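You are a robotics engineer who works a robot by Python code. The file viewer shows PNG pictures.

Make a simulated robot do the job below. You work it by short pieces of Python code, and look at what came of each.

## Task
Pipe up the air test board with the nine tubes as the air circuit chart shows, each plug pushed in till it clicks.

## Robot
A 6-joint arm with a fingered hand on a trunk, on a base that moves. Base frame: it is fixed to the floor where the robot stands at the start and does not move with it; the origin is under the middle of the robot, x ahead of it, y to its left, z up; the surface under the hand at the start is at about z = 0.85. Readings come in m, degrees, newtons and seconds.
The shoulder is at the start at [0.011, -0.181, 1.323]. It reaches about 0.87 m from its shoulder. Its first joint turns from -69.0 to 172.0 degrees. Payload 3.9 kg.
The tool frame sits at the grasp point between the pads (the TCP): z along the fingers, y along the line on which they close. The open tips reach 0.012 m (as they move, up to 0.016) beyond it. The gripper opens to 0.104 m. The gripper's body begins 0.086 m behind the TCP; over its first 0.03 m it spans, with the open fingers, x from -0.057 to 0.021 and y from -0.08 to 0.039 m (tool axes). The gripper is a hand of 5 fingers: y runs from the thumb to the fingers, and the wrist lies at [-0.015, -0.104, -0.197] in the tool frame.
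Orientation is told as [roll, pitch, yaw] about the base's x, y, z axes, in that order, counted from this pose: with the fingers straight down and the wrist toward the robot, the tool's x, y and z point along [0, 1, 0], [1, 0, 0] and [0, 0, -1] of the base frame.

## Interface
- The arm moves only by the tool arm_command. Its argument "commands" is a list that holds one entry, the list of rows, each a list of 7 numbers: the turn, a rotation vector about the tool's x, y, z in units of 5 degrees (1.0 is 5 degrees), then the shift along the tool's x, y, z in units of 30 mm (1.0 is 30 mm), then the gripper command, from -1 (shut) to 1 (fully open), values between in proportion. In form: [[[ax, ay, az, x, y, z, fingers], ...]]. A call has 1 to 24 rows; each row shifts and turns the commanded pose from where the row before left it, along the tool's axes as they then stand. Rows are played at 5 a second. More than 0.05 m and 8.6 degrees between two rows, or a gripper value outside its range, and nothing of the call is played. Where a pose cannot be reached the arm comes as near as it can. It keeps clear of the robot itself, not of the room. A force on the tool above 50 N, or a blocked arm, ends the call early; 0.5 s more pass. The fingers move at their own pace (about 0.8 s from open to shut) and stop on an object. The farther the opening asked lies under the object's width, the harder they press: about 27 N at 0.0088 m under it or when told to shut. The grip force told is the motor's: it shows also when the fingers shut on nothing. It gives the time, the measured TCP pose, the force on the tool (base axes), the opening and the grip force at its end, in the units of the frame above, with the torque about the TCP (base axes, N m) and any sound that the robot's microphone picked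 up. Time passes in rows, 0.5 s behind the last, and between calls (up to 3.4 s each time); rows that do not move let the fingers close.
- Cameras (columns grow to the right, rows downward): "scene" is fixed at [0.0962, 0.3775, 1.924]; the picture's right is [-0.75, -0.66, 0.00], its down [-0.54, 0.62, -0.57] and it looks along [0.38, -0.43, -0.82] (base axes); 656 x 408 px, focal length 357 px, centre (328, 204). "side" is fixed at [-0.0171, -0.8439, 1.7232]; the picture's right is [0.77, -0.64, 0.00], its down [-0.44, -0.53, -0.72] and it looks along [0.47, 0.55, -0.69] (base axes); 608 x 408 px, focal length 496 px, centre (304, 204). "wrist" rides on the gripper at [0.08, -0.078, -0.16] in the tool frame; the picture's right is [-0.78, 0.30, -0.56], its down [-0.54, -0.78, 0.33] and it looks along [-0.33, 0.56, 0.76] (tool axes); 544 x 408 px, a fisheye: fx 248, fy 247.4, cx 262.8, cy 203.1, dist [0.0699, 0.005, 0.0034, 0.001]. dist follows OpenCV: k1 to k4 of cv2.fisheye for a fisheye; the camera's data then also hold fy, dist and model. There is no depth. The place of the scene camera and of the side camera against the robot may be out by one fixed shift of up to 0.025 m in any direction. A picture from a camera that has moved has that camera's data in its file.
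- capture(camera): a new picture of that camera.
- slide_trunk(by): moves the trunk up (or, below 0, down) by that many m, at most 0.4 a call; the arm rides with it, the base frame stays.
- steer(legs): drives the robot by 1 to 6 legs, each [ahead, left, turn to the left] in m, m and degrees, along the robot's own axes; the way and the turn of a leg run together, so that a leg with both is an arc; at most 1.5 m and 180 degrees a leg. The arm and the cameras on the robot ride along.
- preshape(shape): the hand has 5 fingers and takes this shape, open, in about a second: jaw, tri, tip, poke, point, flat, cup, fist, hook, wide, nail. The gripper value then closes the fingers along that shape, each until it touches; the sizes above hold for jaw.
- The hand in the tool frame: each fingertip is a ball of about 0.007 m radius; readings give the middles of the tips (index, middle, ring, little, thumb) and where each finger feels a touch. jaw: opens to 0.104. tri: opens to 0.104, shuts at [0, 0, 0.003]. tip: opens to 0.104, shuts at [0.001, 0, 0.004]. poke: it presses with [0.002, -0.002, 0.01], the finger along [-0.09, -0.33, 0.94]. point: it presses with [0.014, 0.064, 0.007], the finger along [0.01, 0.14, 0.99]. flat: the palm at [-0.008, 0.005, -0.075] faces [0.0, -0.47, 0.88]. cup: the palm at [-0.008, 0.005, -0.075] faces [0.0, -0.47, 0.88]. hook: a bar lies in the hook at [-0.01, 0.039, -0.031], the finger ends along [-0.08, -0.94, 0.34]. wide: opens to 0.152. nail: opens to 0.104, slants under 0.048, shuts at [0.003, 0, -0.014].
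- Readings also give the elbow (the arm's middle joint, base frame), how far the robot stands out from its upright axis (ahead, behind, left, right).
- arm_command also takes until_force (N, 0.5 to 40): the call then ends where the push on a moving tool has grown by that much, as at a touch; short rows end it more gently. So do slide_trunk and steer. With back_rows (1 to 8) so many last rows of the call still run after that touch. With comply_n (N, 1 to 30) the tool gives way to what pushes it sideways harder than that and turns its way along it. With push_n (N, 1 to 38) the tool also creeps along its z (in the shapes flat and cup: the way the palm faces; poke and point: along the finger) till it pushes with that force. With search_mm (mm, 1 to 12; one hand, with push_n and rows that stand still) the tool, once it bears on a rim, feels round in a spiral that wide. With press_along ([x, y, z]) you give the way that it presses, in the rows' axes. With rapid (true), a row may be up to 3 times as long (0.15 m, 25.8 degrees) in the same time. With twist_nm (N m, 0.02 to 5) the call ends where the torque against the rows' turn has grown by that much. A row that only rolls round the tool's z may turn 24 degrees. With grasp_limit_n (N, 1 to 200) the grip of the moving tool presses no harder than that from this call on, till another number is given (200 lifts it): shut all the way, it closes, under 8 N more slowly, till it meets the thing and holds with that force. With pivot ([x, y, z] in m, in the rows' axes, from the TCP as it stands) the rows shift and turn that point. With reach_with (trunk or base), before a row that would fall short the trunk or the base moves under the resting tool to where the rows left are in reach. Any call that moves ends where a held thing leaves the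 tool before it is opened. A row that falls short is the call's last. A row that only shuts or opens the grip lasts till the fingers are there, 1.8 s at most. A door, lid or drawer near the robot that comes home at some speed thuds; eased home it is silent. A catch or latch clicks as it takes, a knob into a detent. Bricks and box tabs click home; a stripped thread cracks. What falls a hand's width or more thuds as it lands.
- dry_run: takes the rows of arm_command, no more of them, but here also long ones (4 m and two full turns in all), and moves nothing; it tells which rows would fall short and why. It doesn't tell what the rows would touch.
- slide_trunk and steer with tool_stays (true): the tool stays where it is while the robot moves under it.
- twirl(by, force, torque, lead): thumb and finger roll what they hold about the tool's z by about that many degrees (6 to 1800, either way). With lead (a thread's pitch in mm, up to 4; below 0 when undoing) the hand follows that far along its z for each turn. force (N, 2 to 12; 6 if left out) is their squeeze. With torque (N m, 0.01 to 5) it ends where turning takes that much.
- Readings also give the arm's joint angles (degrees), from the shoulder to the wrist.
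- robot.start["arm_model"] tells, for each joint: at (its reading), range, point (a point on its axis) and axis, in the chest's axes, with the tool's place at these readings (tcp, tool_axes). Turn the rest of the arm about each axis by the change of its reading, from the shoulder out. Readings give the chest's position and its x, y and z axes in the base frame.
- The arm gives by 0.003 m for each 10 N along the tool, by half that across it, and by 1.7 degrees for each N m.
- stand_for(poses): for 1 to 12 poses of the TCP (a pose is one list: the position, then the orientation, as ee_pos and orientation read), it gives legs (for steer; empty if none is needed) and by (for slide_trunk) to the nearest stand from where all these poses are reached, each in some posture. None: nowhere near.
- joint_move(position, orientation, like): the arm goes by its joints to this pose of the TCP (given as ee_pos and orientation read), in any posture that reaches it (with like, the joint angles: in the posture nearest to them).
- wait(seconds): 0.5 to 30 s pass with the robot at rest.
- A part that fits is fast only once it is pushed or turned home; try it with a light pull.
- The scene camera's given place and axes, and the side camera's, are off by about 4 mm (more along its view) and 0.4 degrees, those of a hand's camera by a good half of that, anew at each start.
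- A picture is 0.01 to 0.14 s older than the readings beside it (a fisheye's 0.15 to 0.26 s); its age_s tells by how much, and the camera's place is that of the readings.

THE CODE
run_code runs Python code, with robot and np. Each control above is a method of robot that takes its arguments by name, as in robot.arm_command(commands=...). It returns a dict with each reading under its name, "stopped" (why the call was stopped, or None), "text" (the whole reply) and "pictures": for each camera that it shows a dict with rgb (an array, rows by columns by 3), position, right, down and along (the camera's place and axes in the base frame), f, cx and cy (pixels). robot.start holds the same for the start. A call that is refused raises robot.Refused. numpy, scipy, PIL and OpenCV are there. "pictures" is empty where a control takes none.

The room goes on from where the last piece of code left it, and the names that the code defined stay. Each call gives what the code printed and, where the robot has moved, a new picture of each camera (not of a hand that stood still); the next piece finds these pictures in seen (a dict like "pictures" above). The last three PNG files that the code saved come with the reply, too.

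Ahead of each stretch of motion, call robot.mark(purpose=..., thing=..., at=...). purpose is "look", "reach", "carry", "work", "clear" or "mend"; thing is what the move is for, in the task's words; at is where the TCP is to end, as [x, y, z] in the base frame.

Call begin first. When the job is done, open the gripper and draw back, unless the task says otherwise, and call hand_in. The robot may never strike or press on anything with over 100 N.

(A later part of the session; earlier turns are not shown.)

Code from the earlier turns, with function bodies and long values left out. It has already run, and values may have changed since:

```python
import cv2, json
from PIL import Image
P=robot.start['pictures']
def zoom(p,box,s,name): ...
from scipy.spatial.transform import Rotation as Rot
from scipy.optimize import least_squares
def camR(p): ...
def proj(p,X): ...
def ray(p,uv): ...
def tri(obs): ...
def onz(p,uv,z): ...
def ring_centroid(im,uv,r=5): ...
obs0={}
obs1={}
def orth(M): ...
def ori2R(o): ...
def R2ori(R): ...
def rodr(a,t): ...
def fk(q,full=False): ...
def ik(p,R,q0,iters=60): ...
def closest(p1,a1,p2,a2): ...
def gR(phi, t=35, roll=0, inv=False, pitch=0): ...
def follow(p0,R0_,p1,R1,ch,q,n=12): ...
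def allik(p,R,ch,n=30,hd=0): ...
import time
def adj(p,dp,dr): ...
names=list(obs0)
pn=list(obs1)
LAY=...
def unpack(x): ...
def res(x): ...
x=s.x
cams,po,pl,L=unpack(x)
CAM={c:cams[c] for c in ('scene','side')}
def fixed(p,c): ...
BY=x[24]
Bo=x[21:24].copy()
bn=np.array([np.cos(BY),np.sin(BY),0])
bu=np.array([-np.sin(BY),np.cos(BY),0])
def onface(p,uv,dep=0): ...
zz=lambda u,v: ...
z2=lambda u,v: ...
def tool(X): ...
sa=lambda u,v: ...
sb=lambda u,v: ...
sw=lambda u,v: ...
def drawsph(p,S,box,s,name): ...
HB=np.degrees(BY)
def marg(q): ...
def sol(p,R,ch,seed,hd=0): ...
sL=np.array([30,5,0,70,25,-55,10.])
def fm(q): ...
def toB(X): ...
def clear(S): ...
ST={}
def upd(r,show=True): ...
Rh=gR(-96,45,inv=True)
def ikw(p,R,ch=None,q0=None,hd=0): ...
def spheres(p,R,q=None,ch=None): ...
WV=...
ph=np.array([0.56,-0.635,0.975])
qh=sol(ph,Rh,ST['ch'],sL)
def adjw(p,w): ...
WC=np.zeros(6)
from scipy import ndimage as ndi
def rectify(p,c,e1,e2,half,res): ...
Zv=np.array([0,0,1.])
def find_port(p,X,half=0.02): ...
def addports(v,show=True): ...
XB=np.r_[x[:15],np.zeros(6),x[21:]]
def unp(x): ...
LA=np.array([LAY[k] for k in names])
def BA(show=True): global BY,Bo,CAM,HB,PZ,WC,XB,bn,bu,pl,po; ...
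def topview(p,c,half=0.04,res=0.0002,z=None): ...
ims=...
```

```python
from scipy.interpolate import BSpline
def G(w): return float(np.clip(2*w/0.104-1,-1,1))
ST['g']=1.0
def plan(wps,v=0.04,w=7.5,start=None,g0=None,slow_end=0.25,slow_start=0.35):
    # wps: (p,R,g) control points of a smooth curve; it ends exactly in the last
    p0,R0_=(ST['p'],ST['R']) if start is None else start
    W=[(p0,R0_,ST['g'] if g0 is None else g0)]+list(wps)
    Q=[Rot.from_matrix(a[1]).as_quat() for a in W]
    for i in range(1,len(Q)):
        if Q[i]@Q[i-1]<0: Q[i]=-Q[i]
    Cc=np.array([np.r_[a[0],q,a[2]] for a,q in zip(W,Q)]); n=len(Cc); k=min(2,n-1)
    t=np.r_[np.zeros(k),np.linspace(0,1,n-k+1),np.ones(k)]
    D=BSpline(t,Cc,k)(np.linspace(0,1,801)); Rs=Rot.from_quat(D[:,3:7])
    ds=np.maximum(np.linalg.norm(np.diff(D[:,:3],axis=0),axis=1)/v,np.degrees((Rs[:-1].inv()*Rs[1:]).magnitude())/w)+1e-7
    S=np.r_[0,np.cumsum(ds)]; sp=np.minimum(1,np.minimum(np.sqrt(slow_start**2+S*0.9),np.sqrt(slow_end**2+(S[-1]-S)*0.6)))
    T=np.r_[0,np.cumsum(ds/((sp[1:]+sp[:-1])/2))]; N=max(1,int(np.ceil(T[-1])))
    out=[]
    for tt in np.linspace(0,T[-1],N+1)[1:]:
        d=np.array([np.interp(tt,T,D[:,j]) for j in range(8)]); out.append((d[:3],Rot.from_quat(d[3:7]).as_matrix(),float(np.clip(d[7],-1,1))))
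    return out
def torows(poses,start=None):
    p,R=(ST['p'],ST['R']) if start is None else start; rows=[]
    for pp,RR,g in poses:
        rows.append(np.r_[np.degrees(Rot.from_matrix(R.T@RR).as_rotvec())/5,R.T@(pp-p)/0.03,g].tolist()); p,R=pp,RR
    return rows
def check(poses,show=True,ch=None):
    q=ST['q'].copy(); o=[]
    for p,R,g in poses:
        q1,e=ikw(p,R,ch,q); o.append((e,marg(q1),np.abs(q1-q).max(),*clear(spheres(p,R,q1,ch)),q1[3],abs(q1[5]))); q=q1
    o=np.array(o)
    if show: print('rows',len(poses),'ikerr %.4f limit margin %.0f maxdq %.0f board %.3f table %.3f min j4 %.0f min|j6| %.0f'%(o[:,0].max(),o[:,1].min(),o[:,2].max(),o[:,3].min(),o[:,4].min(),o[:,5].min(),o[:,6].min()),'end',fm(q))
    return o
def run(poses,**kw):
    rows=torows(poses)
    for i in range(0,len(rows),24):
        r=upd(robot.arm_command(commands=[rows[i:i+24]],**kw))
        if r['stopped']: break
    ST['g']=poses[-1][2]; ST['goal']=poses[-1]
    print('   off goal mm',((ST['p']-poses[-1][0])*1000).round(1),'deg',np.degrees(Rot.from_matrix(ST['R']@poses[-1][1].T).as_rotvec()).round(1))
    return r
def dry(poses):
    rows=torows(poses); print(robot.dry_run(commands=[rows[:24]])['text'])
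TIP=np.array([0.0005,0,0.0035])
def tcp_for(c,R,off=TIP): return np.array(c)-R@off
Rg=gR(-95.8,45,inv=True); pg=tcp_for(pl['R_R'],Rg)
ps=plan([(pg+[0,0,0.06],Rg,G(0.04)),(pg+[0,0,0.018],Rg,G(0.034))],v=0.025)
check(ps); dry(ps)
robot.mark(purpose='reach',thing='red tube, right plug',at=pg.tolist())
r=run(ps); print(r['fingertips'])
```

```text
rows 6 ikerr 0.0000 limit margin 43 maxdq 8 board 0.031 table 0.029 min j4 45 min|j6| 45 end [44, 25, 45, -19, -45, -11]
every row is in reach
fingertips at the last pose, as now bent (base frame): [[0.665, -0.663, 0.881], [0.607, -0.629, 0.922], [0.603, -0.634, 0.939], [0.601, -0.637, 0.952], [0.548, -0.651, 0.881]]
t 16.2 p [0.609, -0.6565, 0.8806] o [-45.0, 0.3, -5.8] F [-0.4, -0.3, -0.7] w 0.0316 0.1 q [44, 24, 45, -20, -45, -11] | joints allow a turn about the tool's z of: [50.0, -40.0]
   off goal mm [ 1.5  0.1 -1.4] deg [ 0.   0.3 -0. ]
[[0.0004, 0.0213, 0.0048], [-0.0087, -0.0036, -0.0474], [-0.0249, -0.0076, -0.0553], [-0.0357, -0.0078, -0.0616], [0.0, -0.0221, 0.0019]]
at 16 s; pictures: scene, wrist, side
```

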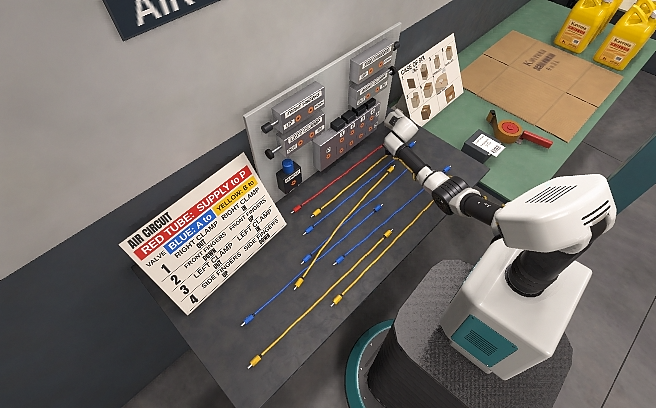

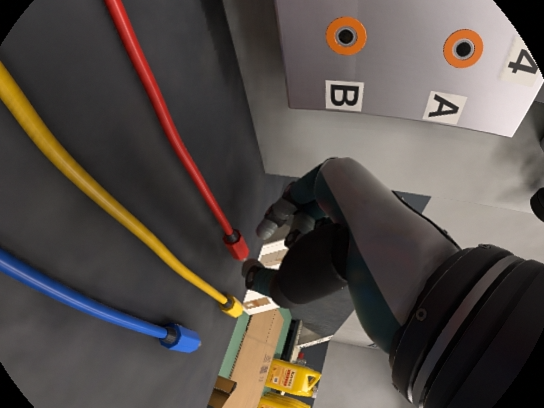

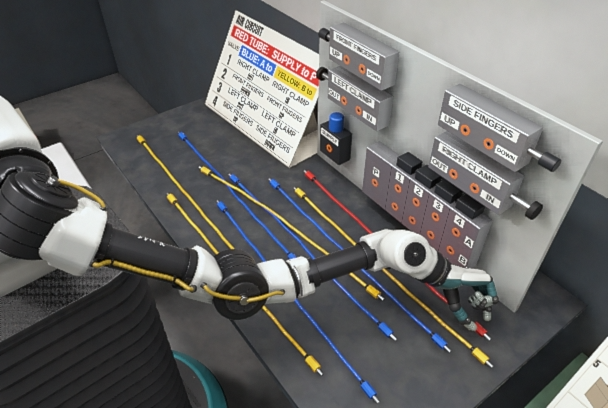

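```python
def keepview(show=True):
    v=dict(pic=seen['wrist'],p=ST['p'],R=ST['R']); addports(v,show); WV.append(v); return v
keepview()
def plugpts(c,a,up=Zv):
    a=np.array(a,float); s=np.cross(up,a); s/=np.linalg.norm(s); u=np.cross(a,s)
    ang=np.radians(22.5+45*np.arange(8)); ring=(np.outer(np.cos(ang),s)+np.outer(np.sin(ang),u))*0.00866
    return c-a*0.015+ring,c+a*0.015+ring
def hd2a(phi,pit=0): return np.array([np.cos(np.radians(phi))*np.cos(np.radians(pit)),np.sin(np.radians(phi))*np.cos(np.radians(pit)),np.sin(np.radians(pit))])
def overlay(p,ctr,half,s,plugs_=(),S=(),pts=()):
    u,v=proj(p,ctr)[0]; H,W_=p['rgb'].shape[:2]; x0=int(np.clip(u-half,0,W_-2*half)); y0=int(np.clip(v-half,0,H-2*half))
    c=cv2.resize(p['rgb'][y0:y0+2*half,x0:x0+2*half],None,fx=s,fy=s,interpolation=cv2.INTER_CUBIC)
    T=lambda X:np.round((proj(p,X)-[x0,y0])*s-0.5).astype(np.int32)
    for cc,a in plugs_:
        b,f=plugpts(cc,a); cv2.polylines(c,[cv2.convexHull(T(np.r_[b,f]))],True,(0,255,0),1)
        l=T(np.array([cc-a*0.024,cc+a*0.029])); cv2.line(c,tuple(l[0].tolist()),tuple(l[1].tolist()),(0,255,255),1)
    for X in S:
        rr=p['f']*X[3]/np.linalg.norm(X[:3]-p['position'])*s; cv2.circle(c,tuple(T(X[:3])[0].tolist()),int(rr),(255,0,255),1)
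    for X in pts: cv2.drawMarker(c,tuple(T(X)[0].tolist()),(255,255,255),cv2.MARKER_CROSS,12,1)
    return c,(x0,y0,s)
def tips():
    f=np.array(ST['r']['fingertips'])[[0,4]]; return np.c_[ST['p']+f@ST['R'].T,[0.007,0.007]]
def wcam(p=None): return adjw(seen['wrist'] if p is None else p,WC)
def show3(ctr,plugs_=(),pts=(),S=None,name='a.png',src=None):
    src=seen if src is None else src
    S=tips() if S is None else S
    o=[overlay(wcam(src['wrist']),ctr,48,8,plugs_,S,pts),overlay(fixed(src['side'],'side'),ctr,32,12,plugs_,S,pts),overlay(fixed(src['scene'],'scene'),ctr,16,12,plugs_,S,pts)]
    im=np.hstack([o[0][0],o[1][0],np.vstack([o[2][0],np.zeros((384,384,3),np.uint8)])]); Image.fromarray(im).save(name); print([a[1] for a in o])
show3(pl['R_R'],[(pl['R_R'],hd2a(-95.8))])
```

```text
A4 [-1.2 -3.1] 0.0095 1.0; B4 [-2.6 -2.6] 0.0097 1.01; 
[(191, 199, 8), (446, 297, 12), (384, 115, 12)]
at 16 s; pictures: a.png
```

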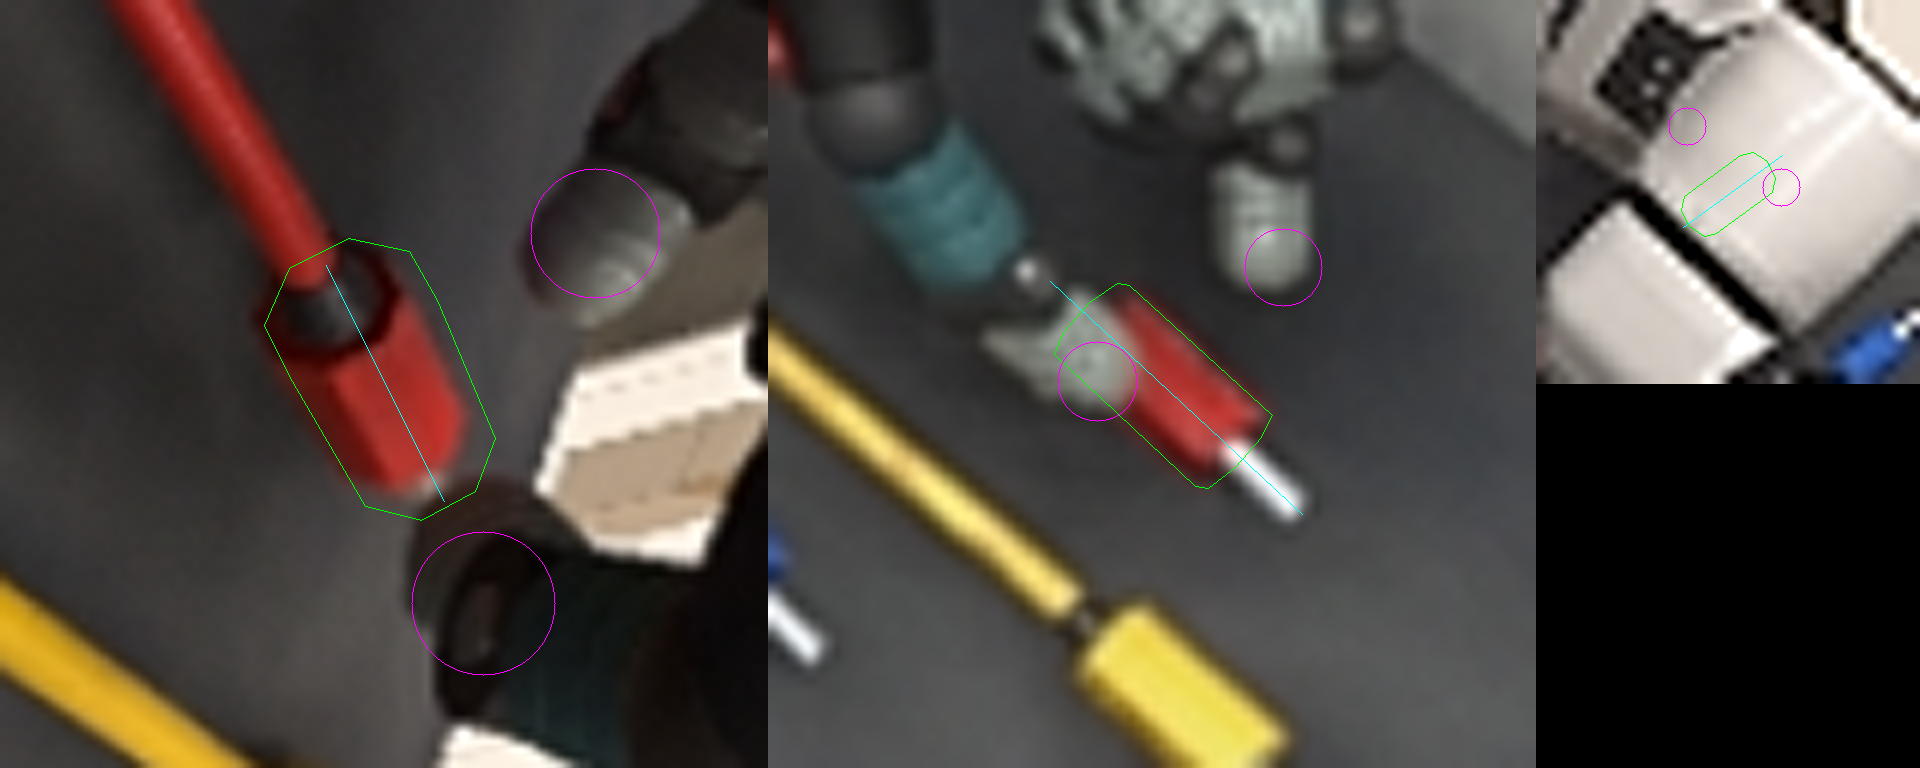

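```python
WV[-1]['pobs']={'R_R':np.array([191+360/8,199+368/8])}
BA(); print(pl['R_R'])
# mount of the wrist camera in the tool frame, from the views
for v in WV: print(v['R'].T@(v['pic']['position']-v['p']),np.degrees(Rot.from_matrix(camR(v['pic'])@v['R']).as_rotvec()))
c=robot.capture(camera='wrist'); print(c['text'])
pg=tcp_for(pl['R_R'],Rg)
d=pg+[0,0,-0.006]-ST['p']
ps=[(ST['p']+np.array([d[0],d[1],0])*min(1,(i+1)/2)+Zv*d[2]*s_,Rg,G(0.034)) for i,s_ in enumerate([0.2,0.4,0.55,0.66,0.75,0.83,0.91,1.0])]
r=run(ps,until_force=2.5); print(tips(),r['moment'])
```

```text
cost 27.682713753272232 WC [-0.0021 -0.0005 -0.0001  0.0013  0.0021 -0.0002] [0.0017 0.0018 0.0014 0.0017 0.0017 0.0018] 
board [ 0.6799 -0.359   0.9312] -3.68754924241078 [0.0022 0.0011 0.0013 0.0024] PZ 0.8600714453426407 0.0013905260183322582
[[-0.0986 -0.0382 -0.3178 -0.3153 -0.0211 -0.0714]
 [-0.0245  0.1498  0.0532  0.4898 -0.1066 -0.4101]
 [-0.4838 -0.3067  0.829  -0.2673  1.4354 -0.7435]
 [-0.0457 -0.2556 -0.7677 -0.4458 -0.0695  1.2931]
 [ 0.7977  0.501   0.2151  0.8051 -0.6301  0.1272]]
[ 0.6074 -0.6583  0.8601]
[ 0.0814 -0.0768 -0.16  ] [  38.5134  -38.3685 -143.5882]
[ 0.0807 -0.0776 -0.1583] [  38.6365  -38.3445 -143.611 ]
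[ 0.0807 -0.0769 -0.1623] [  38.5811  -38.3769 -143.503 ]
[ 0.0812 -0.077  -0.1613] [  38.634   -38.5646 -143.5761]
[ 0.0821 -0.0791 -0.162 ] [  38.7153  -38.4448 -143.5931]
taken
t 18.7 p [0.6085, -0.6561, 0.8616] o [-45.4, -0.2, -5.7] F [-0.4, -0.2, 1.5] w 0.0348 0.0 q [44, 24, 41, -23, -41, -7] | touch: [[0.0026, 0.0263, 0.0122], -, -, -, [0.0026, -0.0272, 0.0118]] / joints allow a turn about the tool's z of: [50.0, -30.0] / stopped in row 8: the force on the tool changed by as much as was asked; the commanded pose now lies on the row's line, as far along as the tool got
   off goal mm [0.9 0.1 4.7] deg [-0.4 -0.2  0.1]
[[ 0.632  -0.6608  0.8585  0.007 ]
 [ 0.5831 -0.6559  0.8598  0.007 ]] [0.0, 0.03, -0.01]
at 19 s; pictures: scene, wrist, side
```

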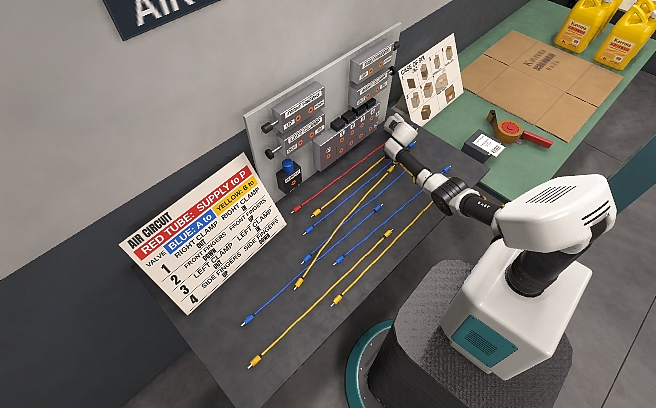

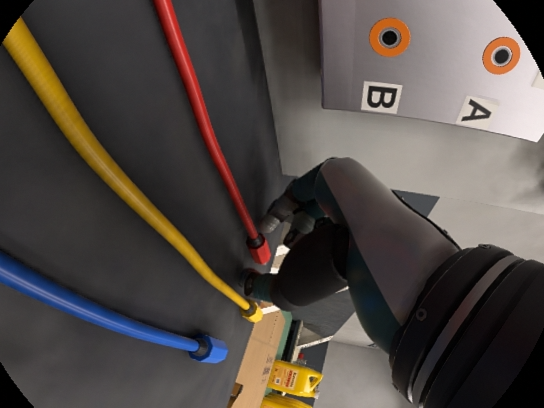

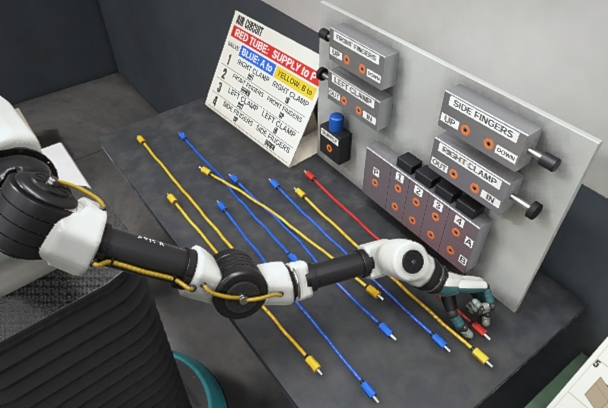

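```python
TZ=0.8513
p1=ST['p']+[0,0,0.001]
r=run([(p1,ST['R'],G(0.026)),(p1,ST['R'],-1),(p1,ST['R'],-1)]); print(r['fingertips'])
```

```text
t 20.2 p [0.6088, -0.6564, 0.8615] o [-45.1, -0.1, -5.8] F [0.2, 1.0, 1.9] w 0.0161 18.0 q [44, 24, 41, -23, -41, -8] | mean force: [0.28, 0.08, 3.9] / touch: [[0.0012, 0.0066, 0.0015], -, -, -, [0.0013, -0.0068, 0.0014]] / joints allow a turn about the tool's z of: [50.0, -30.0]
   off goal mm [ 0.3 -0.3 -1.1] deg [ 0.3  0.1 -0.1]
[[0.0006, 0.0104, 0.0016], [-0.0086, -0.0028, -0.0578], [-0.0247, -0.0062, -0.065], [-0.0372, -0.0058, -0.07], [0.001, -0.0124, 0.0016]]
at 20 s; pictures: scene, wrist, side
```

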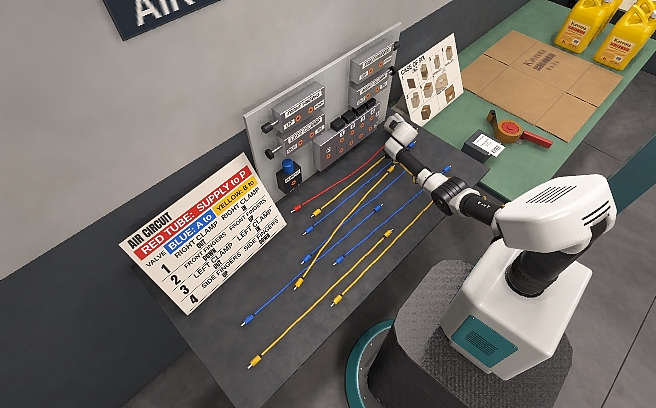

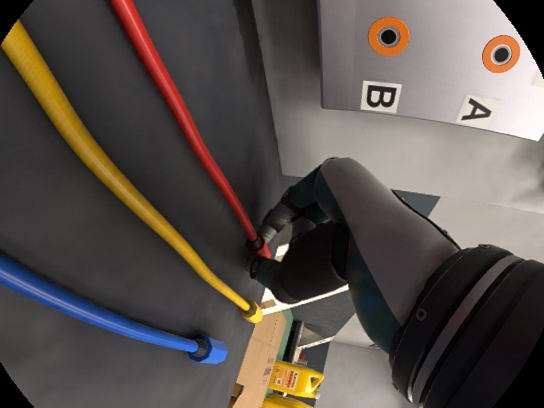

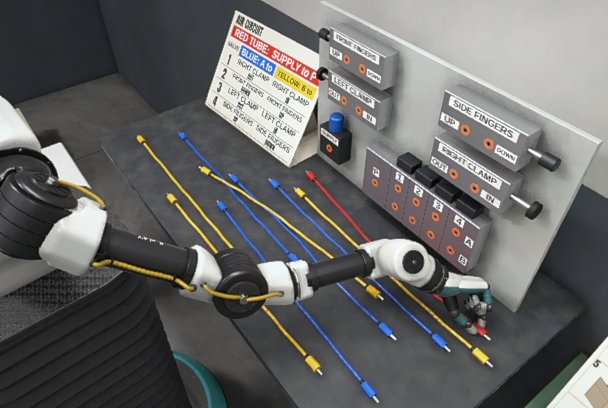

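```python
show3(pl['R_R'],[(pl['R_R'],hd2a(-95.8))]); print(tips())
```

```text
[(214, 203, 8), (446, 296, 12), (383, 115, 12)]
[[ 0.6191 -0.6582  0.86    0.007 ]
 [ 0.5964 -0.6556  0.8596  0.007 ]]
at 20 s; pictures: a.png
```

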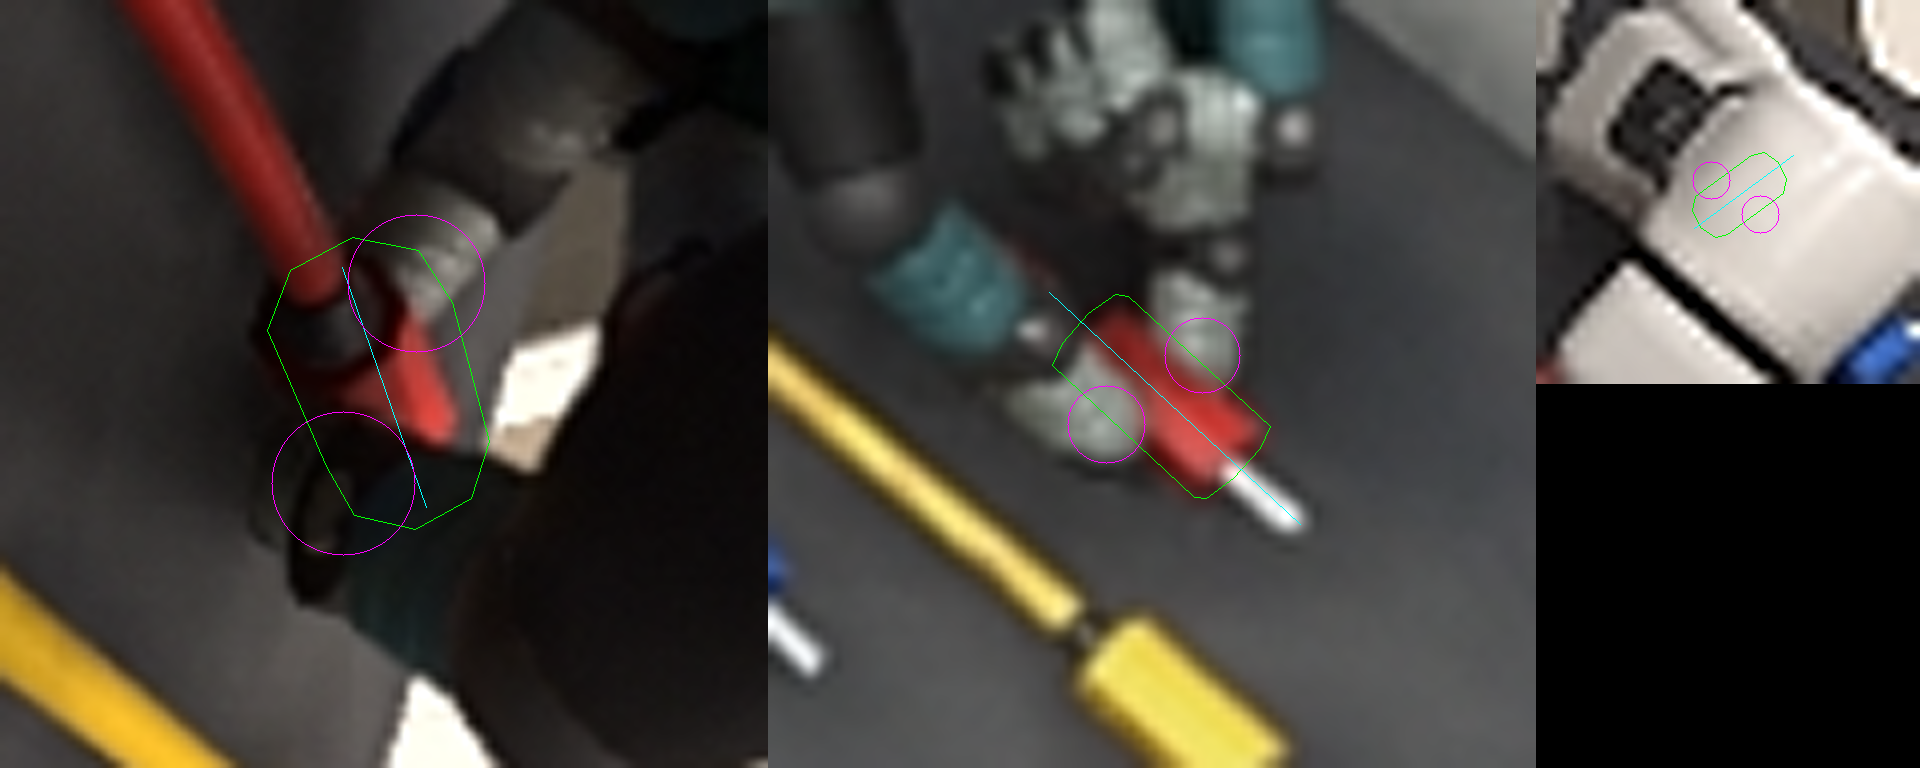

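```python
gI=lambda phi,roll=0,pitch=0:gR(phi,45,roll,True,pitch)
ps=plan([(ST['p']+[-0.005,0.005,0.06],gI(-96),-1),(np.array([0.57,-0.58,1.01]),gI(-75),-1),(np.array([0.575,-0.46,1.02]),gI(-45),-1)],v=0.03,slow_end=0.5)
check(ps)
robot.mark(purpose='carry',thing='red tube plug to port P',at=(po['P']-bn*0.017).tolist())
r=run(ps); print(r['fingertips'])
def held(ct,at): return ST['p']+ST['R']@ct,ST['R']@at
CI=np.array([0.0005,-0.0008,0.0022]); AI=np.array([-0.7071,0,0.7071])
```

```text
rows 11 ikerr 0.0000 limit margin 34 maxdq 9 board 0.028 table 0.026 min j4 45 min|j6| 44 end [24, 36, 110, 32, -73, -48]
t 22.9 p [0.5737, -0.46, 1.0192] o [-45.3, -0.2, 45.1] F [0.2, -0.1, 0.3] w 0.0158 12.0 q [24, 35, 110, 31, -73, -48] | touch: [[0.0012, 0.0079, 0.003], -, -, -, [0.0009, -0.0074, 0.0025]] / joints allow a turn about the tool's z of: [210.0, -60.0]
   off goal mm [-1.3  0.  -0.8] deg [-0.1 -0.4  0.1]
[[0.0003, 0.0116, 0.0032], [-0.0091, -0.002, -0.0594], [-0.0257, -0.0035, -0.0669], [-0.0369, -0.0048, -0.0711], [0.0004, -0.0118, 0.0027]]
at 23 s; pictures: scene, wrist, side
```

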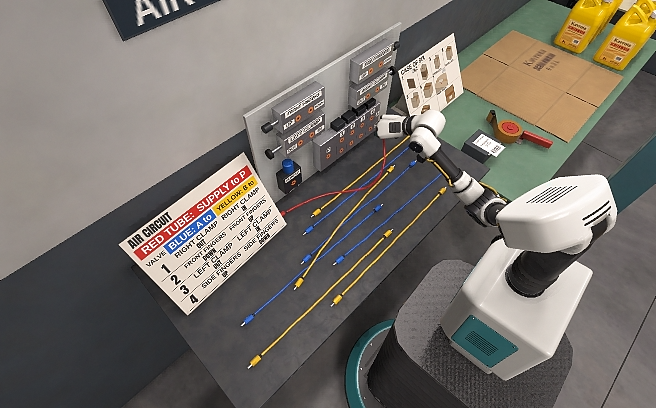

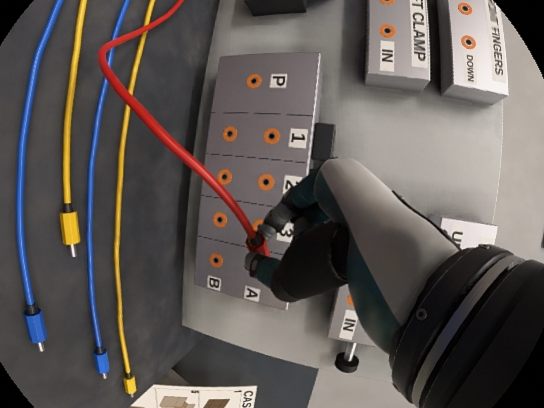

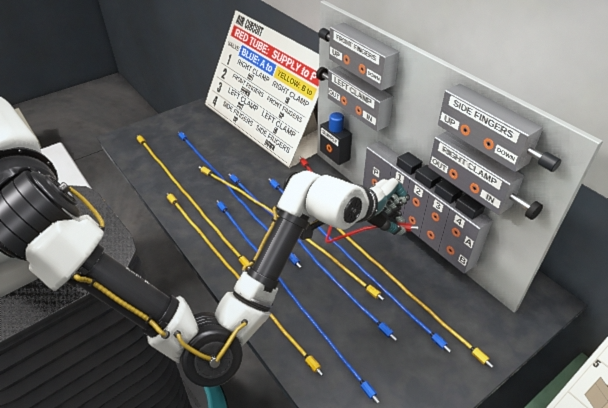

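```python
show3(ST['p'],[held(CI,AI)])
```

```text
[(213, 200, 8), (370, 193, 12), (367, 116, 12)]
at 23 s; pictures: a.png
```

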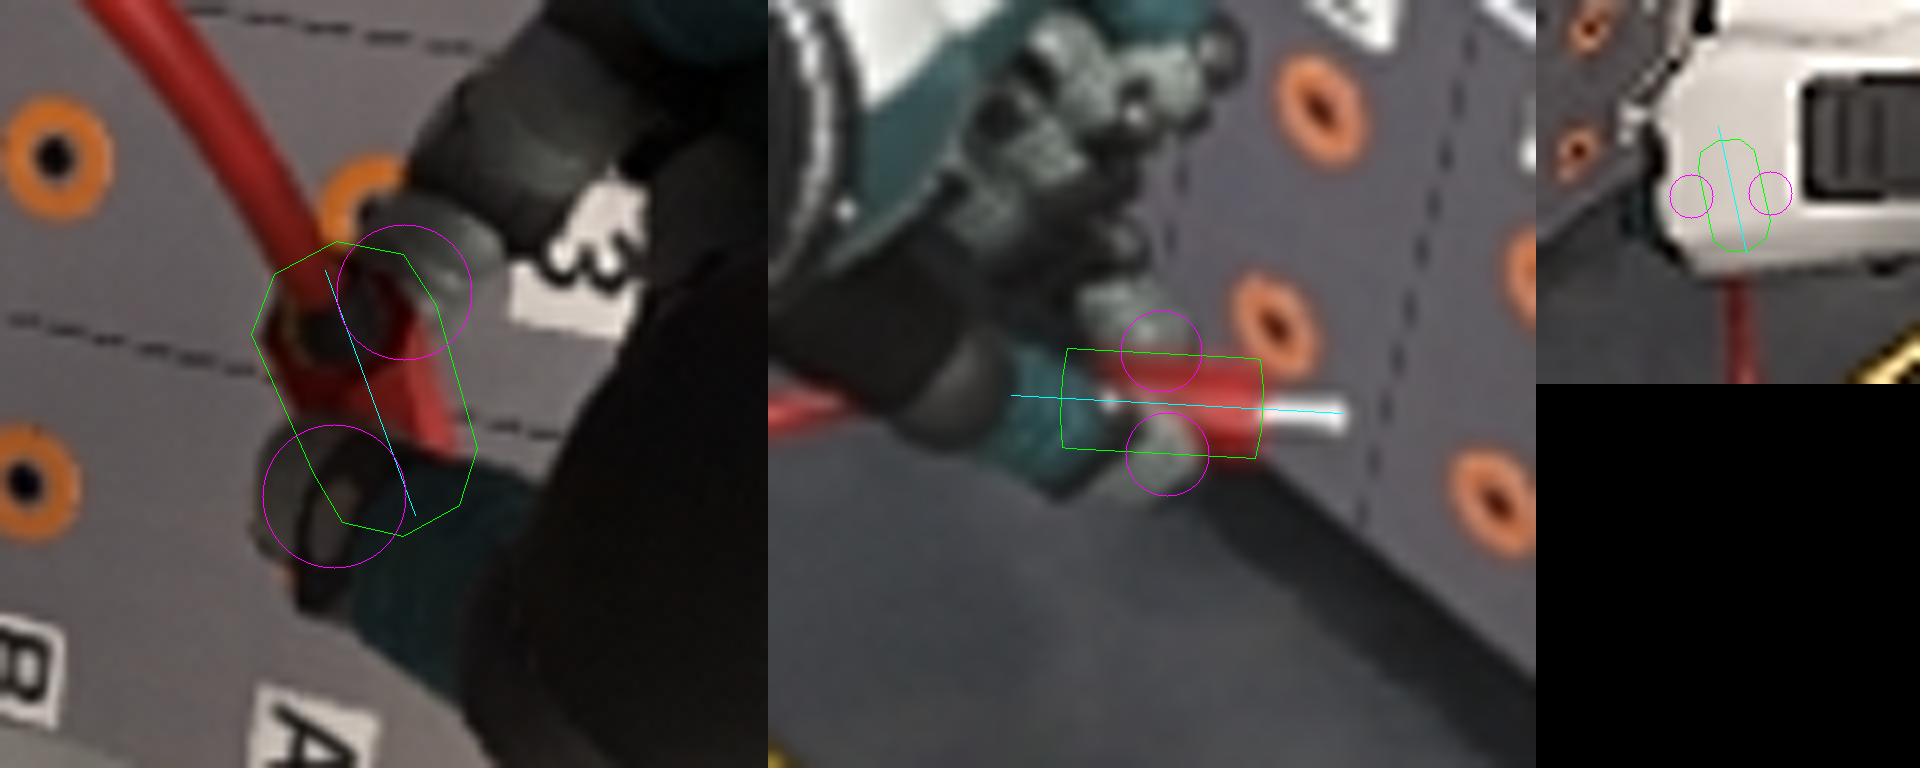

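```python
keepview()
zoom(seen['side'],(260,120,440,280),7,'a.png')
zoom(seen['scene'],(265,110,415,240),8,'b.png')
def tabletop(p,z=0.858,res=0.001):
    xs=np.arange(0.76,0.2,-res); ys=np.arange(0.45,-0.78,-res); Y,X=np.meshgrid(ys,xs)
    Q=np.c_[X.ravel(),Y.ravel(),np.full(X.size,z)]; uv=proj(p,Q)-0.5
    uv[(Q-p['position'])@p['along']<0.02]=-10
    im=cv2.remap(p['rgb'],uv[:,0].reshape(X.shape).astype(np.float32),uv[:,1].reshape(X.shape).astype(np.float32),cv2.INTER_CUBIC)
    for xx in np.arange(0.3,0.75,0.1):
        j=int(round((0.76-xx)/res)); im[j,::4]=255; cv2.putText(im,'%.1f'%xx,(2,j-2),0,0.45,(0,255,0),1)
    for yy in np.arange(-0.7,0.45,0.1):
        i=int(round((0.45-yy)/res)); im[::4,i]=255; cv2.putText(im,'%.1f'%yy,(i+2,im.shape[0]-4),0,0.45,(0,255,0),1)
    return im
def tops(name='c.png',w=False,src=None):
    src=seen if src is None else src
    ims=[tabletop(fixed(src[c],c)) for c in ('scene','side')]
    if w: ims.append(tabletop(wcam(src['wrist'])))
    Image.fromarray(np.vstack(ims)).save(name)
tops()
```

```text
FD [0.1 2.3] 0.0091 1.02; LI [0.1 2.1] 0.0097 1.05; P [-0.2  1.9] 0.0103 1.06; A1 [-0.9  1.8] 0.0101 1.02; A2 [-1.   1.6] 0.0101 1.04; B1 [-0.6  1.7] 0.0103 1.04; B2 [-1.   1.7] 0.0106 1.17; B3 [-0.6  1.1] 0.0103 1.03; B4 [-0.7  0.7] 0.0102 1.07;
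at 23 s; pictures: a.png, b.png, c.png
```

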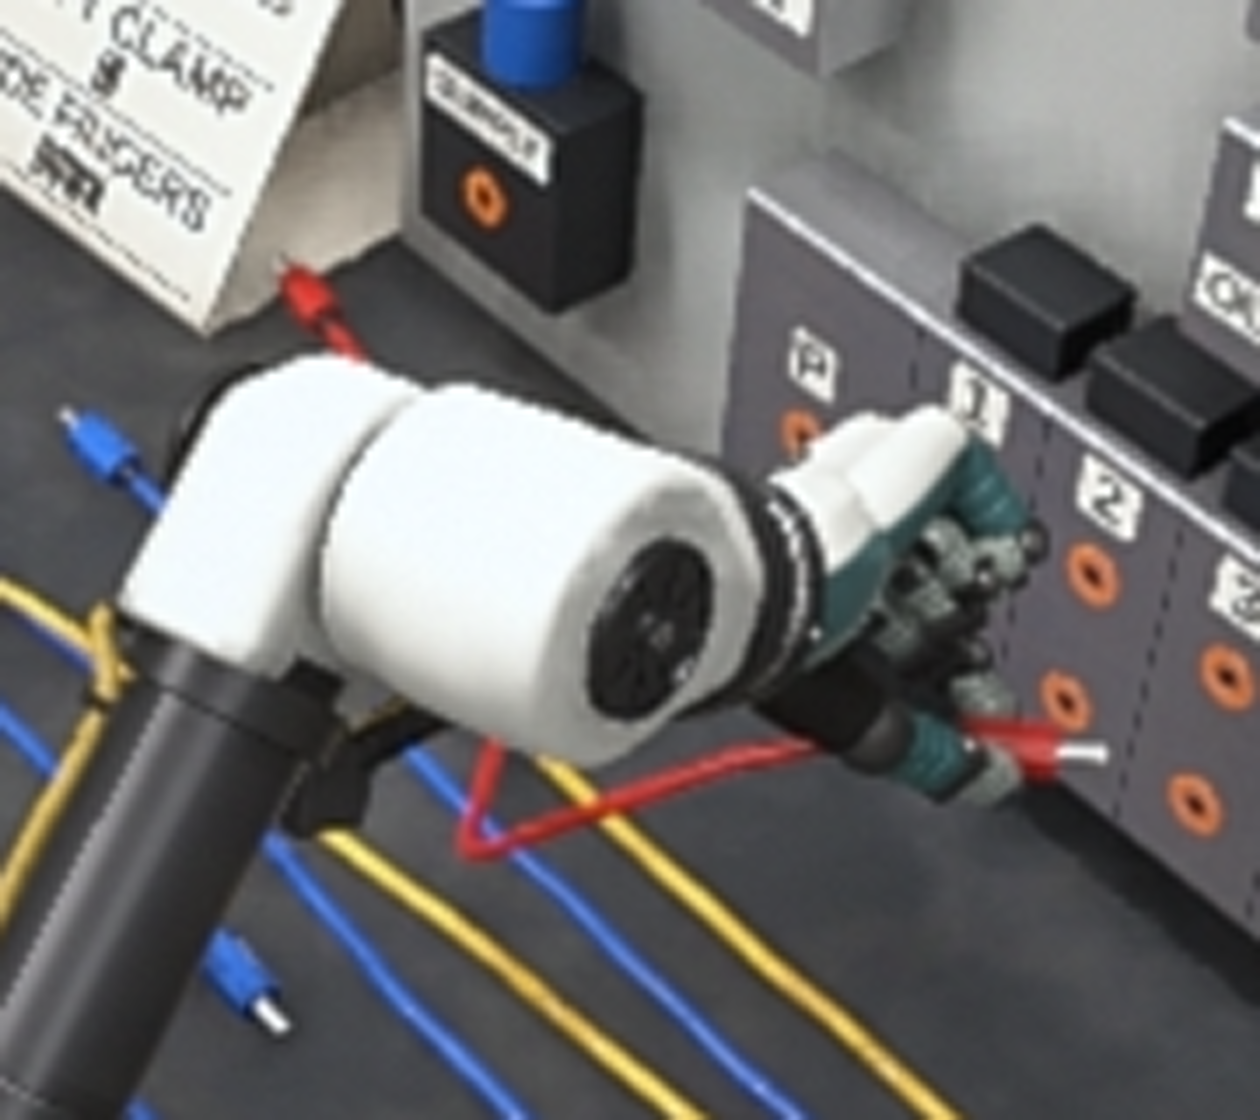

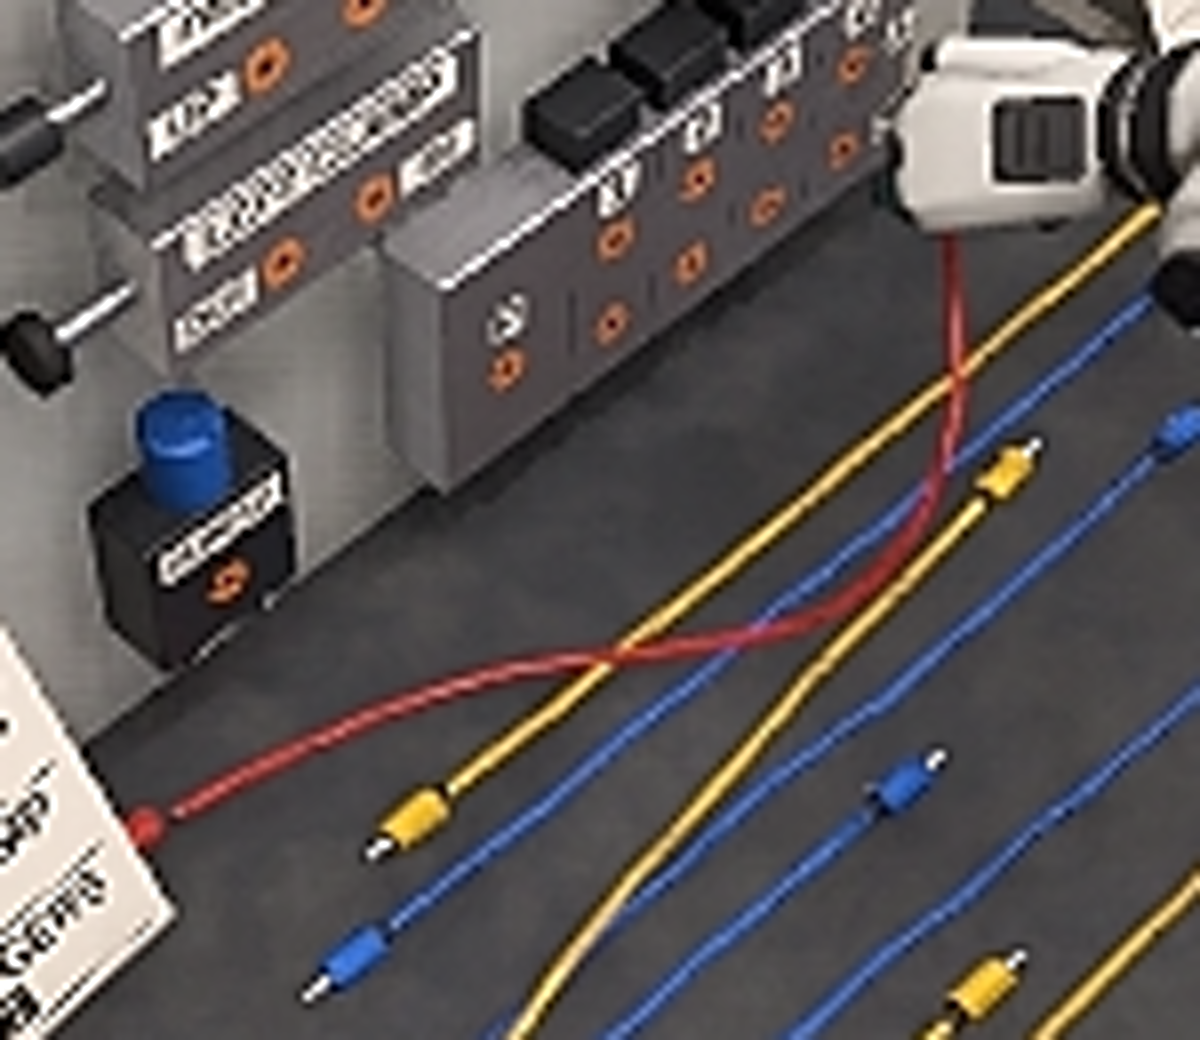

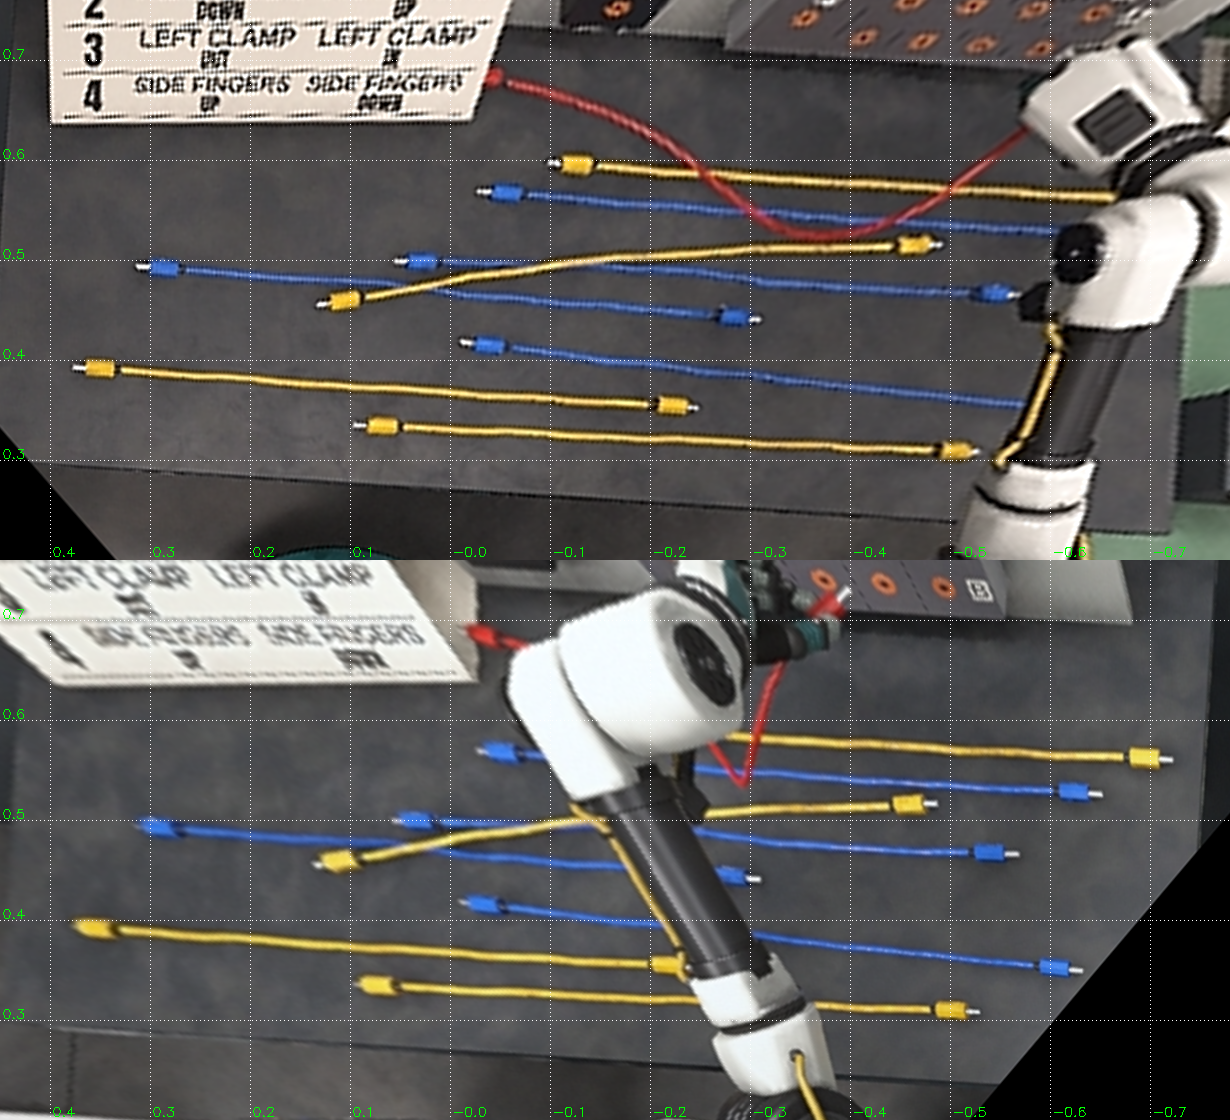

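```python
NS=21; LS=0.57/19   # nodes: 0 stem tip, 1 body centre, ... 20 body centre, 21 stem tip
NN=22
D2=np.zeros((NN-2,NN))
for i in range(NN-2): D2[i,i:i+3]=[1,-2,1]
class Rod:
    def __init__(s,X,Lg=0.12,mp=0.25,mu=0.6):
        s.X=np.array(X,float); s.mu=mu
        s.w=np.full(NN,LS); s.w[[1,-2]]=mp; s.w[[0,-1]]=0.002
        k=np.ones(NN-2); k[[0,-1]]=30; s.K=np.kron(D2.T@(k[:,None]*D2)*Lg**3/LS**3,np.eye(3))
        s.r=np.full(NN,0.003); s.r[[0,1,-2,-1]]=0.007; s.N=s.w.copy(); s.fix={}; s.T=np.zeros(NN-1); s.edge=True
    def copy(s):
        import copy; return copy.deepcopy(s)
    def hold(s,end,c,a):
        i,j=(0,1) if end==0 else (NN-1,NN-2); s.fix[i]=c+a*LS; s.fix[j]=np.array(c)
    def step(s,its=8,visc=0.3):
        X0=s.X.copy(); X=s.X; ks=3e3; kc=1e3
        for it in range(its):
            g=(s.K@X.ravel()).reshape(-1,3); H=s.K.copy(); g[:,2]+=s.w
            E=np.diff(X,axis=0); l=np.linalg.norm(E,axis=1); t=E/l[:,None]; f=ks*(l-LS); g[1:]+=f[:,None]*t; g[:-1]-=f[:,None]*t
            TT=t[:,:,None]*t[:,None,:]; Bk=ks*TT+(np.maximum(f,0)/l)[:,None,None]*(np.eye(3)-TT)
            H4=H.reshape(NN,3,NN,3); ii=np.arange(NN-1)
            H4[ii,:,ii,:]+=Bk; H4[ii+1,:,ii+1,:]+=Bk; H4[ii,:,ii+1,:]-=Bk; H4[ii+1,:,ii,:]-=Bk
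            dg=np.full((NN,3),visc); g+=visc*(X-X0)
            on=((X-Bo)@bn>-0.42)&(X[:,1]>-0.75)&(X[:,1]<0.45)&(X0[:,2]>TZ-0.02)
            pen=np.where(on,TZ+s.r-X[:,2],-1); c=pen>-1e-6; Nf=kc*np.maximum(pen,0); g[:,2]-=Nf; dg[c,2]+=kc
            s.N=0.5*s.N+0.5*np.minimum(Nf,0.6)
            dx=(X-X0)[:,:2]; wf=s.mu*s.N/np.maximum(np.linalg.norm(dx,axis=1),2e-4); g[:,:2]+=wf[:,None]*dx; dg[:,:2]+=wf[:,None]
            B=toB(X); lim=np.where((B[:,2]>0.9)&(B[:,1]<0.28)&(B[:,1]>-0.24),-0.003,0.04); pw=np.where(np.abs(B[:,1])<0.34,B[:,0]-lim,-1); pw[list(s.fix)]=-1
            g[:,0]+=50*np.maximum(pw,0); dg[pw>0,0]+=50
            for i,q in s.fix.items(): g[i]+=1e5*(X[i]-q); dg[i]+=1e5
            H[np.diag_indices(3*NN)]+=dg.ravel()
            d=-np.linalg.solve(H,g.ravel()).reshape(-1,3); m=np.abs(d).max(); X=X+d*min(1,0.006/max(m,1e-9))
        s.X=X
    def move(s,end,poses,at,ct=np.zeros(3),start=None,dl=0.004):
        i,j=(0,1) if end==0 else (NN-1,NN-2)
        c0=s.X[j].copy(); a0=(s.X[i]-s.X[j])/LS
        for p,R,g in poses:
            c1=p+R@ct; a1=R@at; n=int(max(1,np.ceil(max(np.linalg.norm(c1-c0),np.linalg.norm(a1-a0)*0.08)/dl)))
            for k in range(1,n+1):
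                a=a0+(a1-a0)*k/n; s.hold(end,c0+(c1-c0)*k/n,a/np.linalg.norm(a)); s.step()
            c0,a0=c1,a1
        for k in range(6): s.step()
        return s
def straight(k):
    a,b=pl[k+'_L'].copy(),pl[k+'_R'].copy(); u=(b-a)/np.linalg.norm(b-a); X=b-np.outer(np.arange(20,-2,-1),u)*LS; X[:,2]=TZ+0.003; X[[0,1,-2,-1],2]=TZ+0.007; return X
carry1=ps
def drawrods(p,rods,box,s,cols=None):
    x0,y0,x1,y1=box; c=cv2.resize(p['rgb'][y0:y1,x0:x1],None,fx=s,fy=s,interpolation=cv2.INTER_CUBIC)
    cols=cols or [(0,255,0),(0,255,255),(255,0,255),(255,255,255),(255,128,0),(128,128,255)]
    for X,col in zip(rods,cols): cv2.polylines(c,[np.round((proj(p,X)-[x0,y0])*s).astype(np.int32)],False,col,1)
    return c
t0=time.time(); RS=[]
for Lg,mp,mu in [(0.09,0.25,0.6),(0.12,0.25,0.6),(0.16,0.25,0.6),(0.12,0.1,0.4),(0.16,0.5,0.6)]:
    ro=Rod(straight('R'),Lg,mp,mu).move(1,carry1,AI,CI); RS.append(ro); print(Lg,mp,mu,ro.X[1],time.time()-t0)
Image.fromarray(drawrods(fixed(seen['scene'],'scene'),[a.X for a in RS],(265,110,415,240),8)).save('a.png')
Image.fromarray(drawrods(wcam(),[a.X for a in RS],(40,0,320,280),4)).save('b.png')
```

```text
0.09 0.25 0.6 [ 0.6587 -0.0876  0.858 ] 0.26441216468811035
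0.12 0.25 0.6 [ 0.6599 -0.0827  0.858 ] 0.5421152114868164
0.16 0.25 0.6 [ 0.6742 -0.0636  0.858 ] 0.8036894798278809
0.12 0.1 0.4 [ 0.6664 -0.0694  0.8582] 1.0550873279571533
0.16 0.5 0.6 [ 0.6635 -0.0773  0.8578] 1.3090016841888428
at 23 s; pictures: a.png, b.png
```

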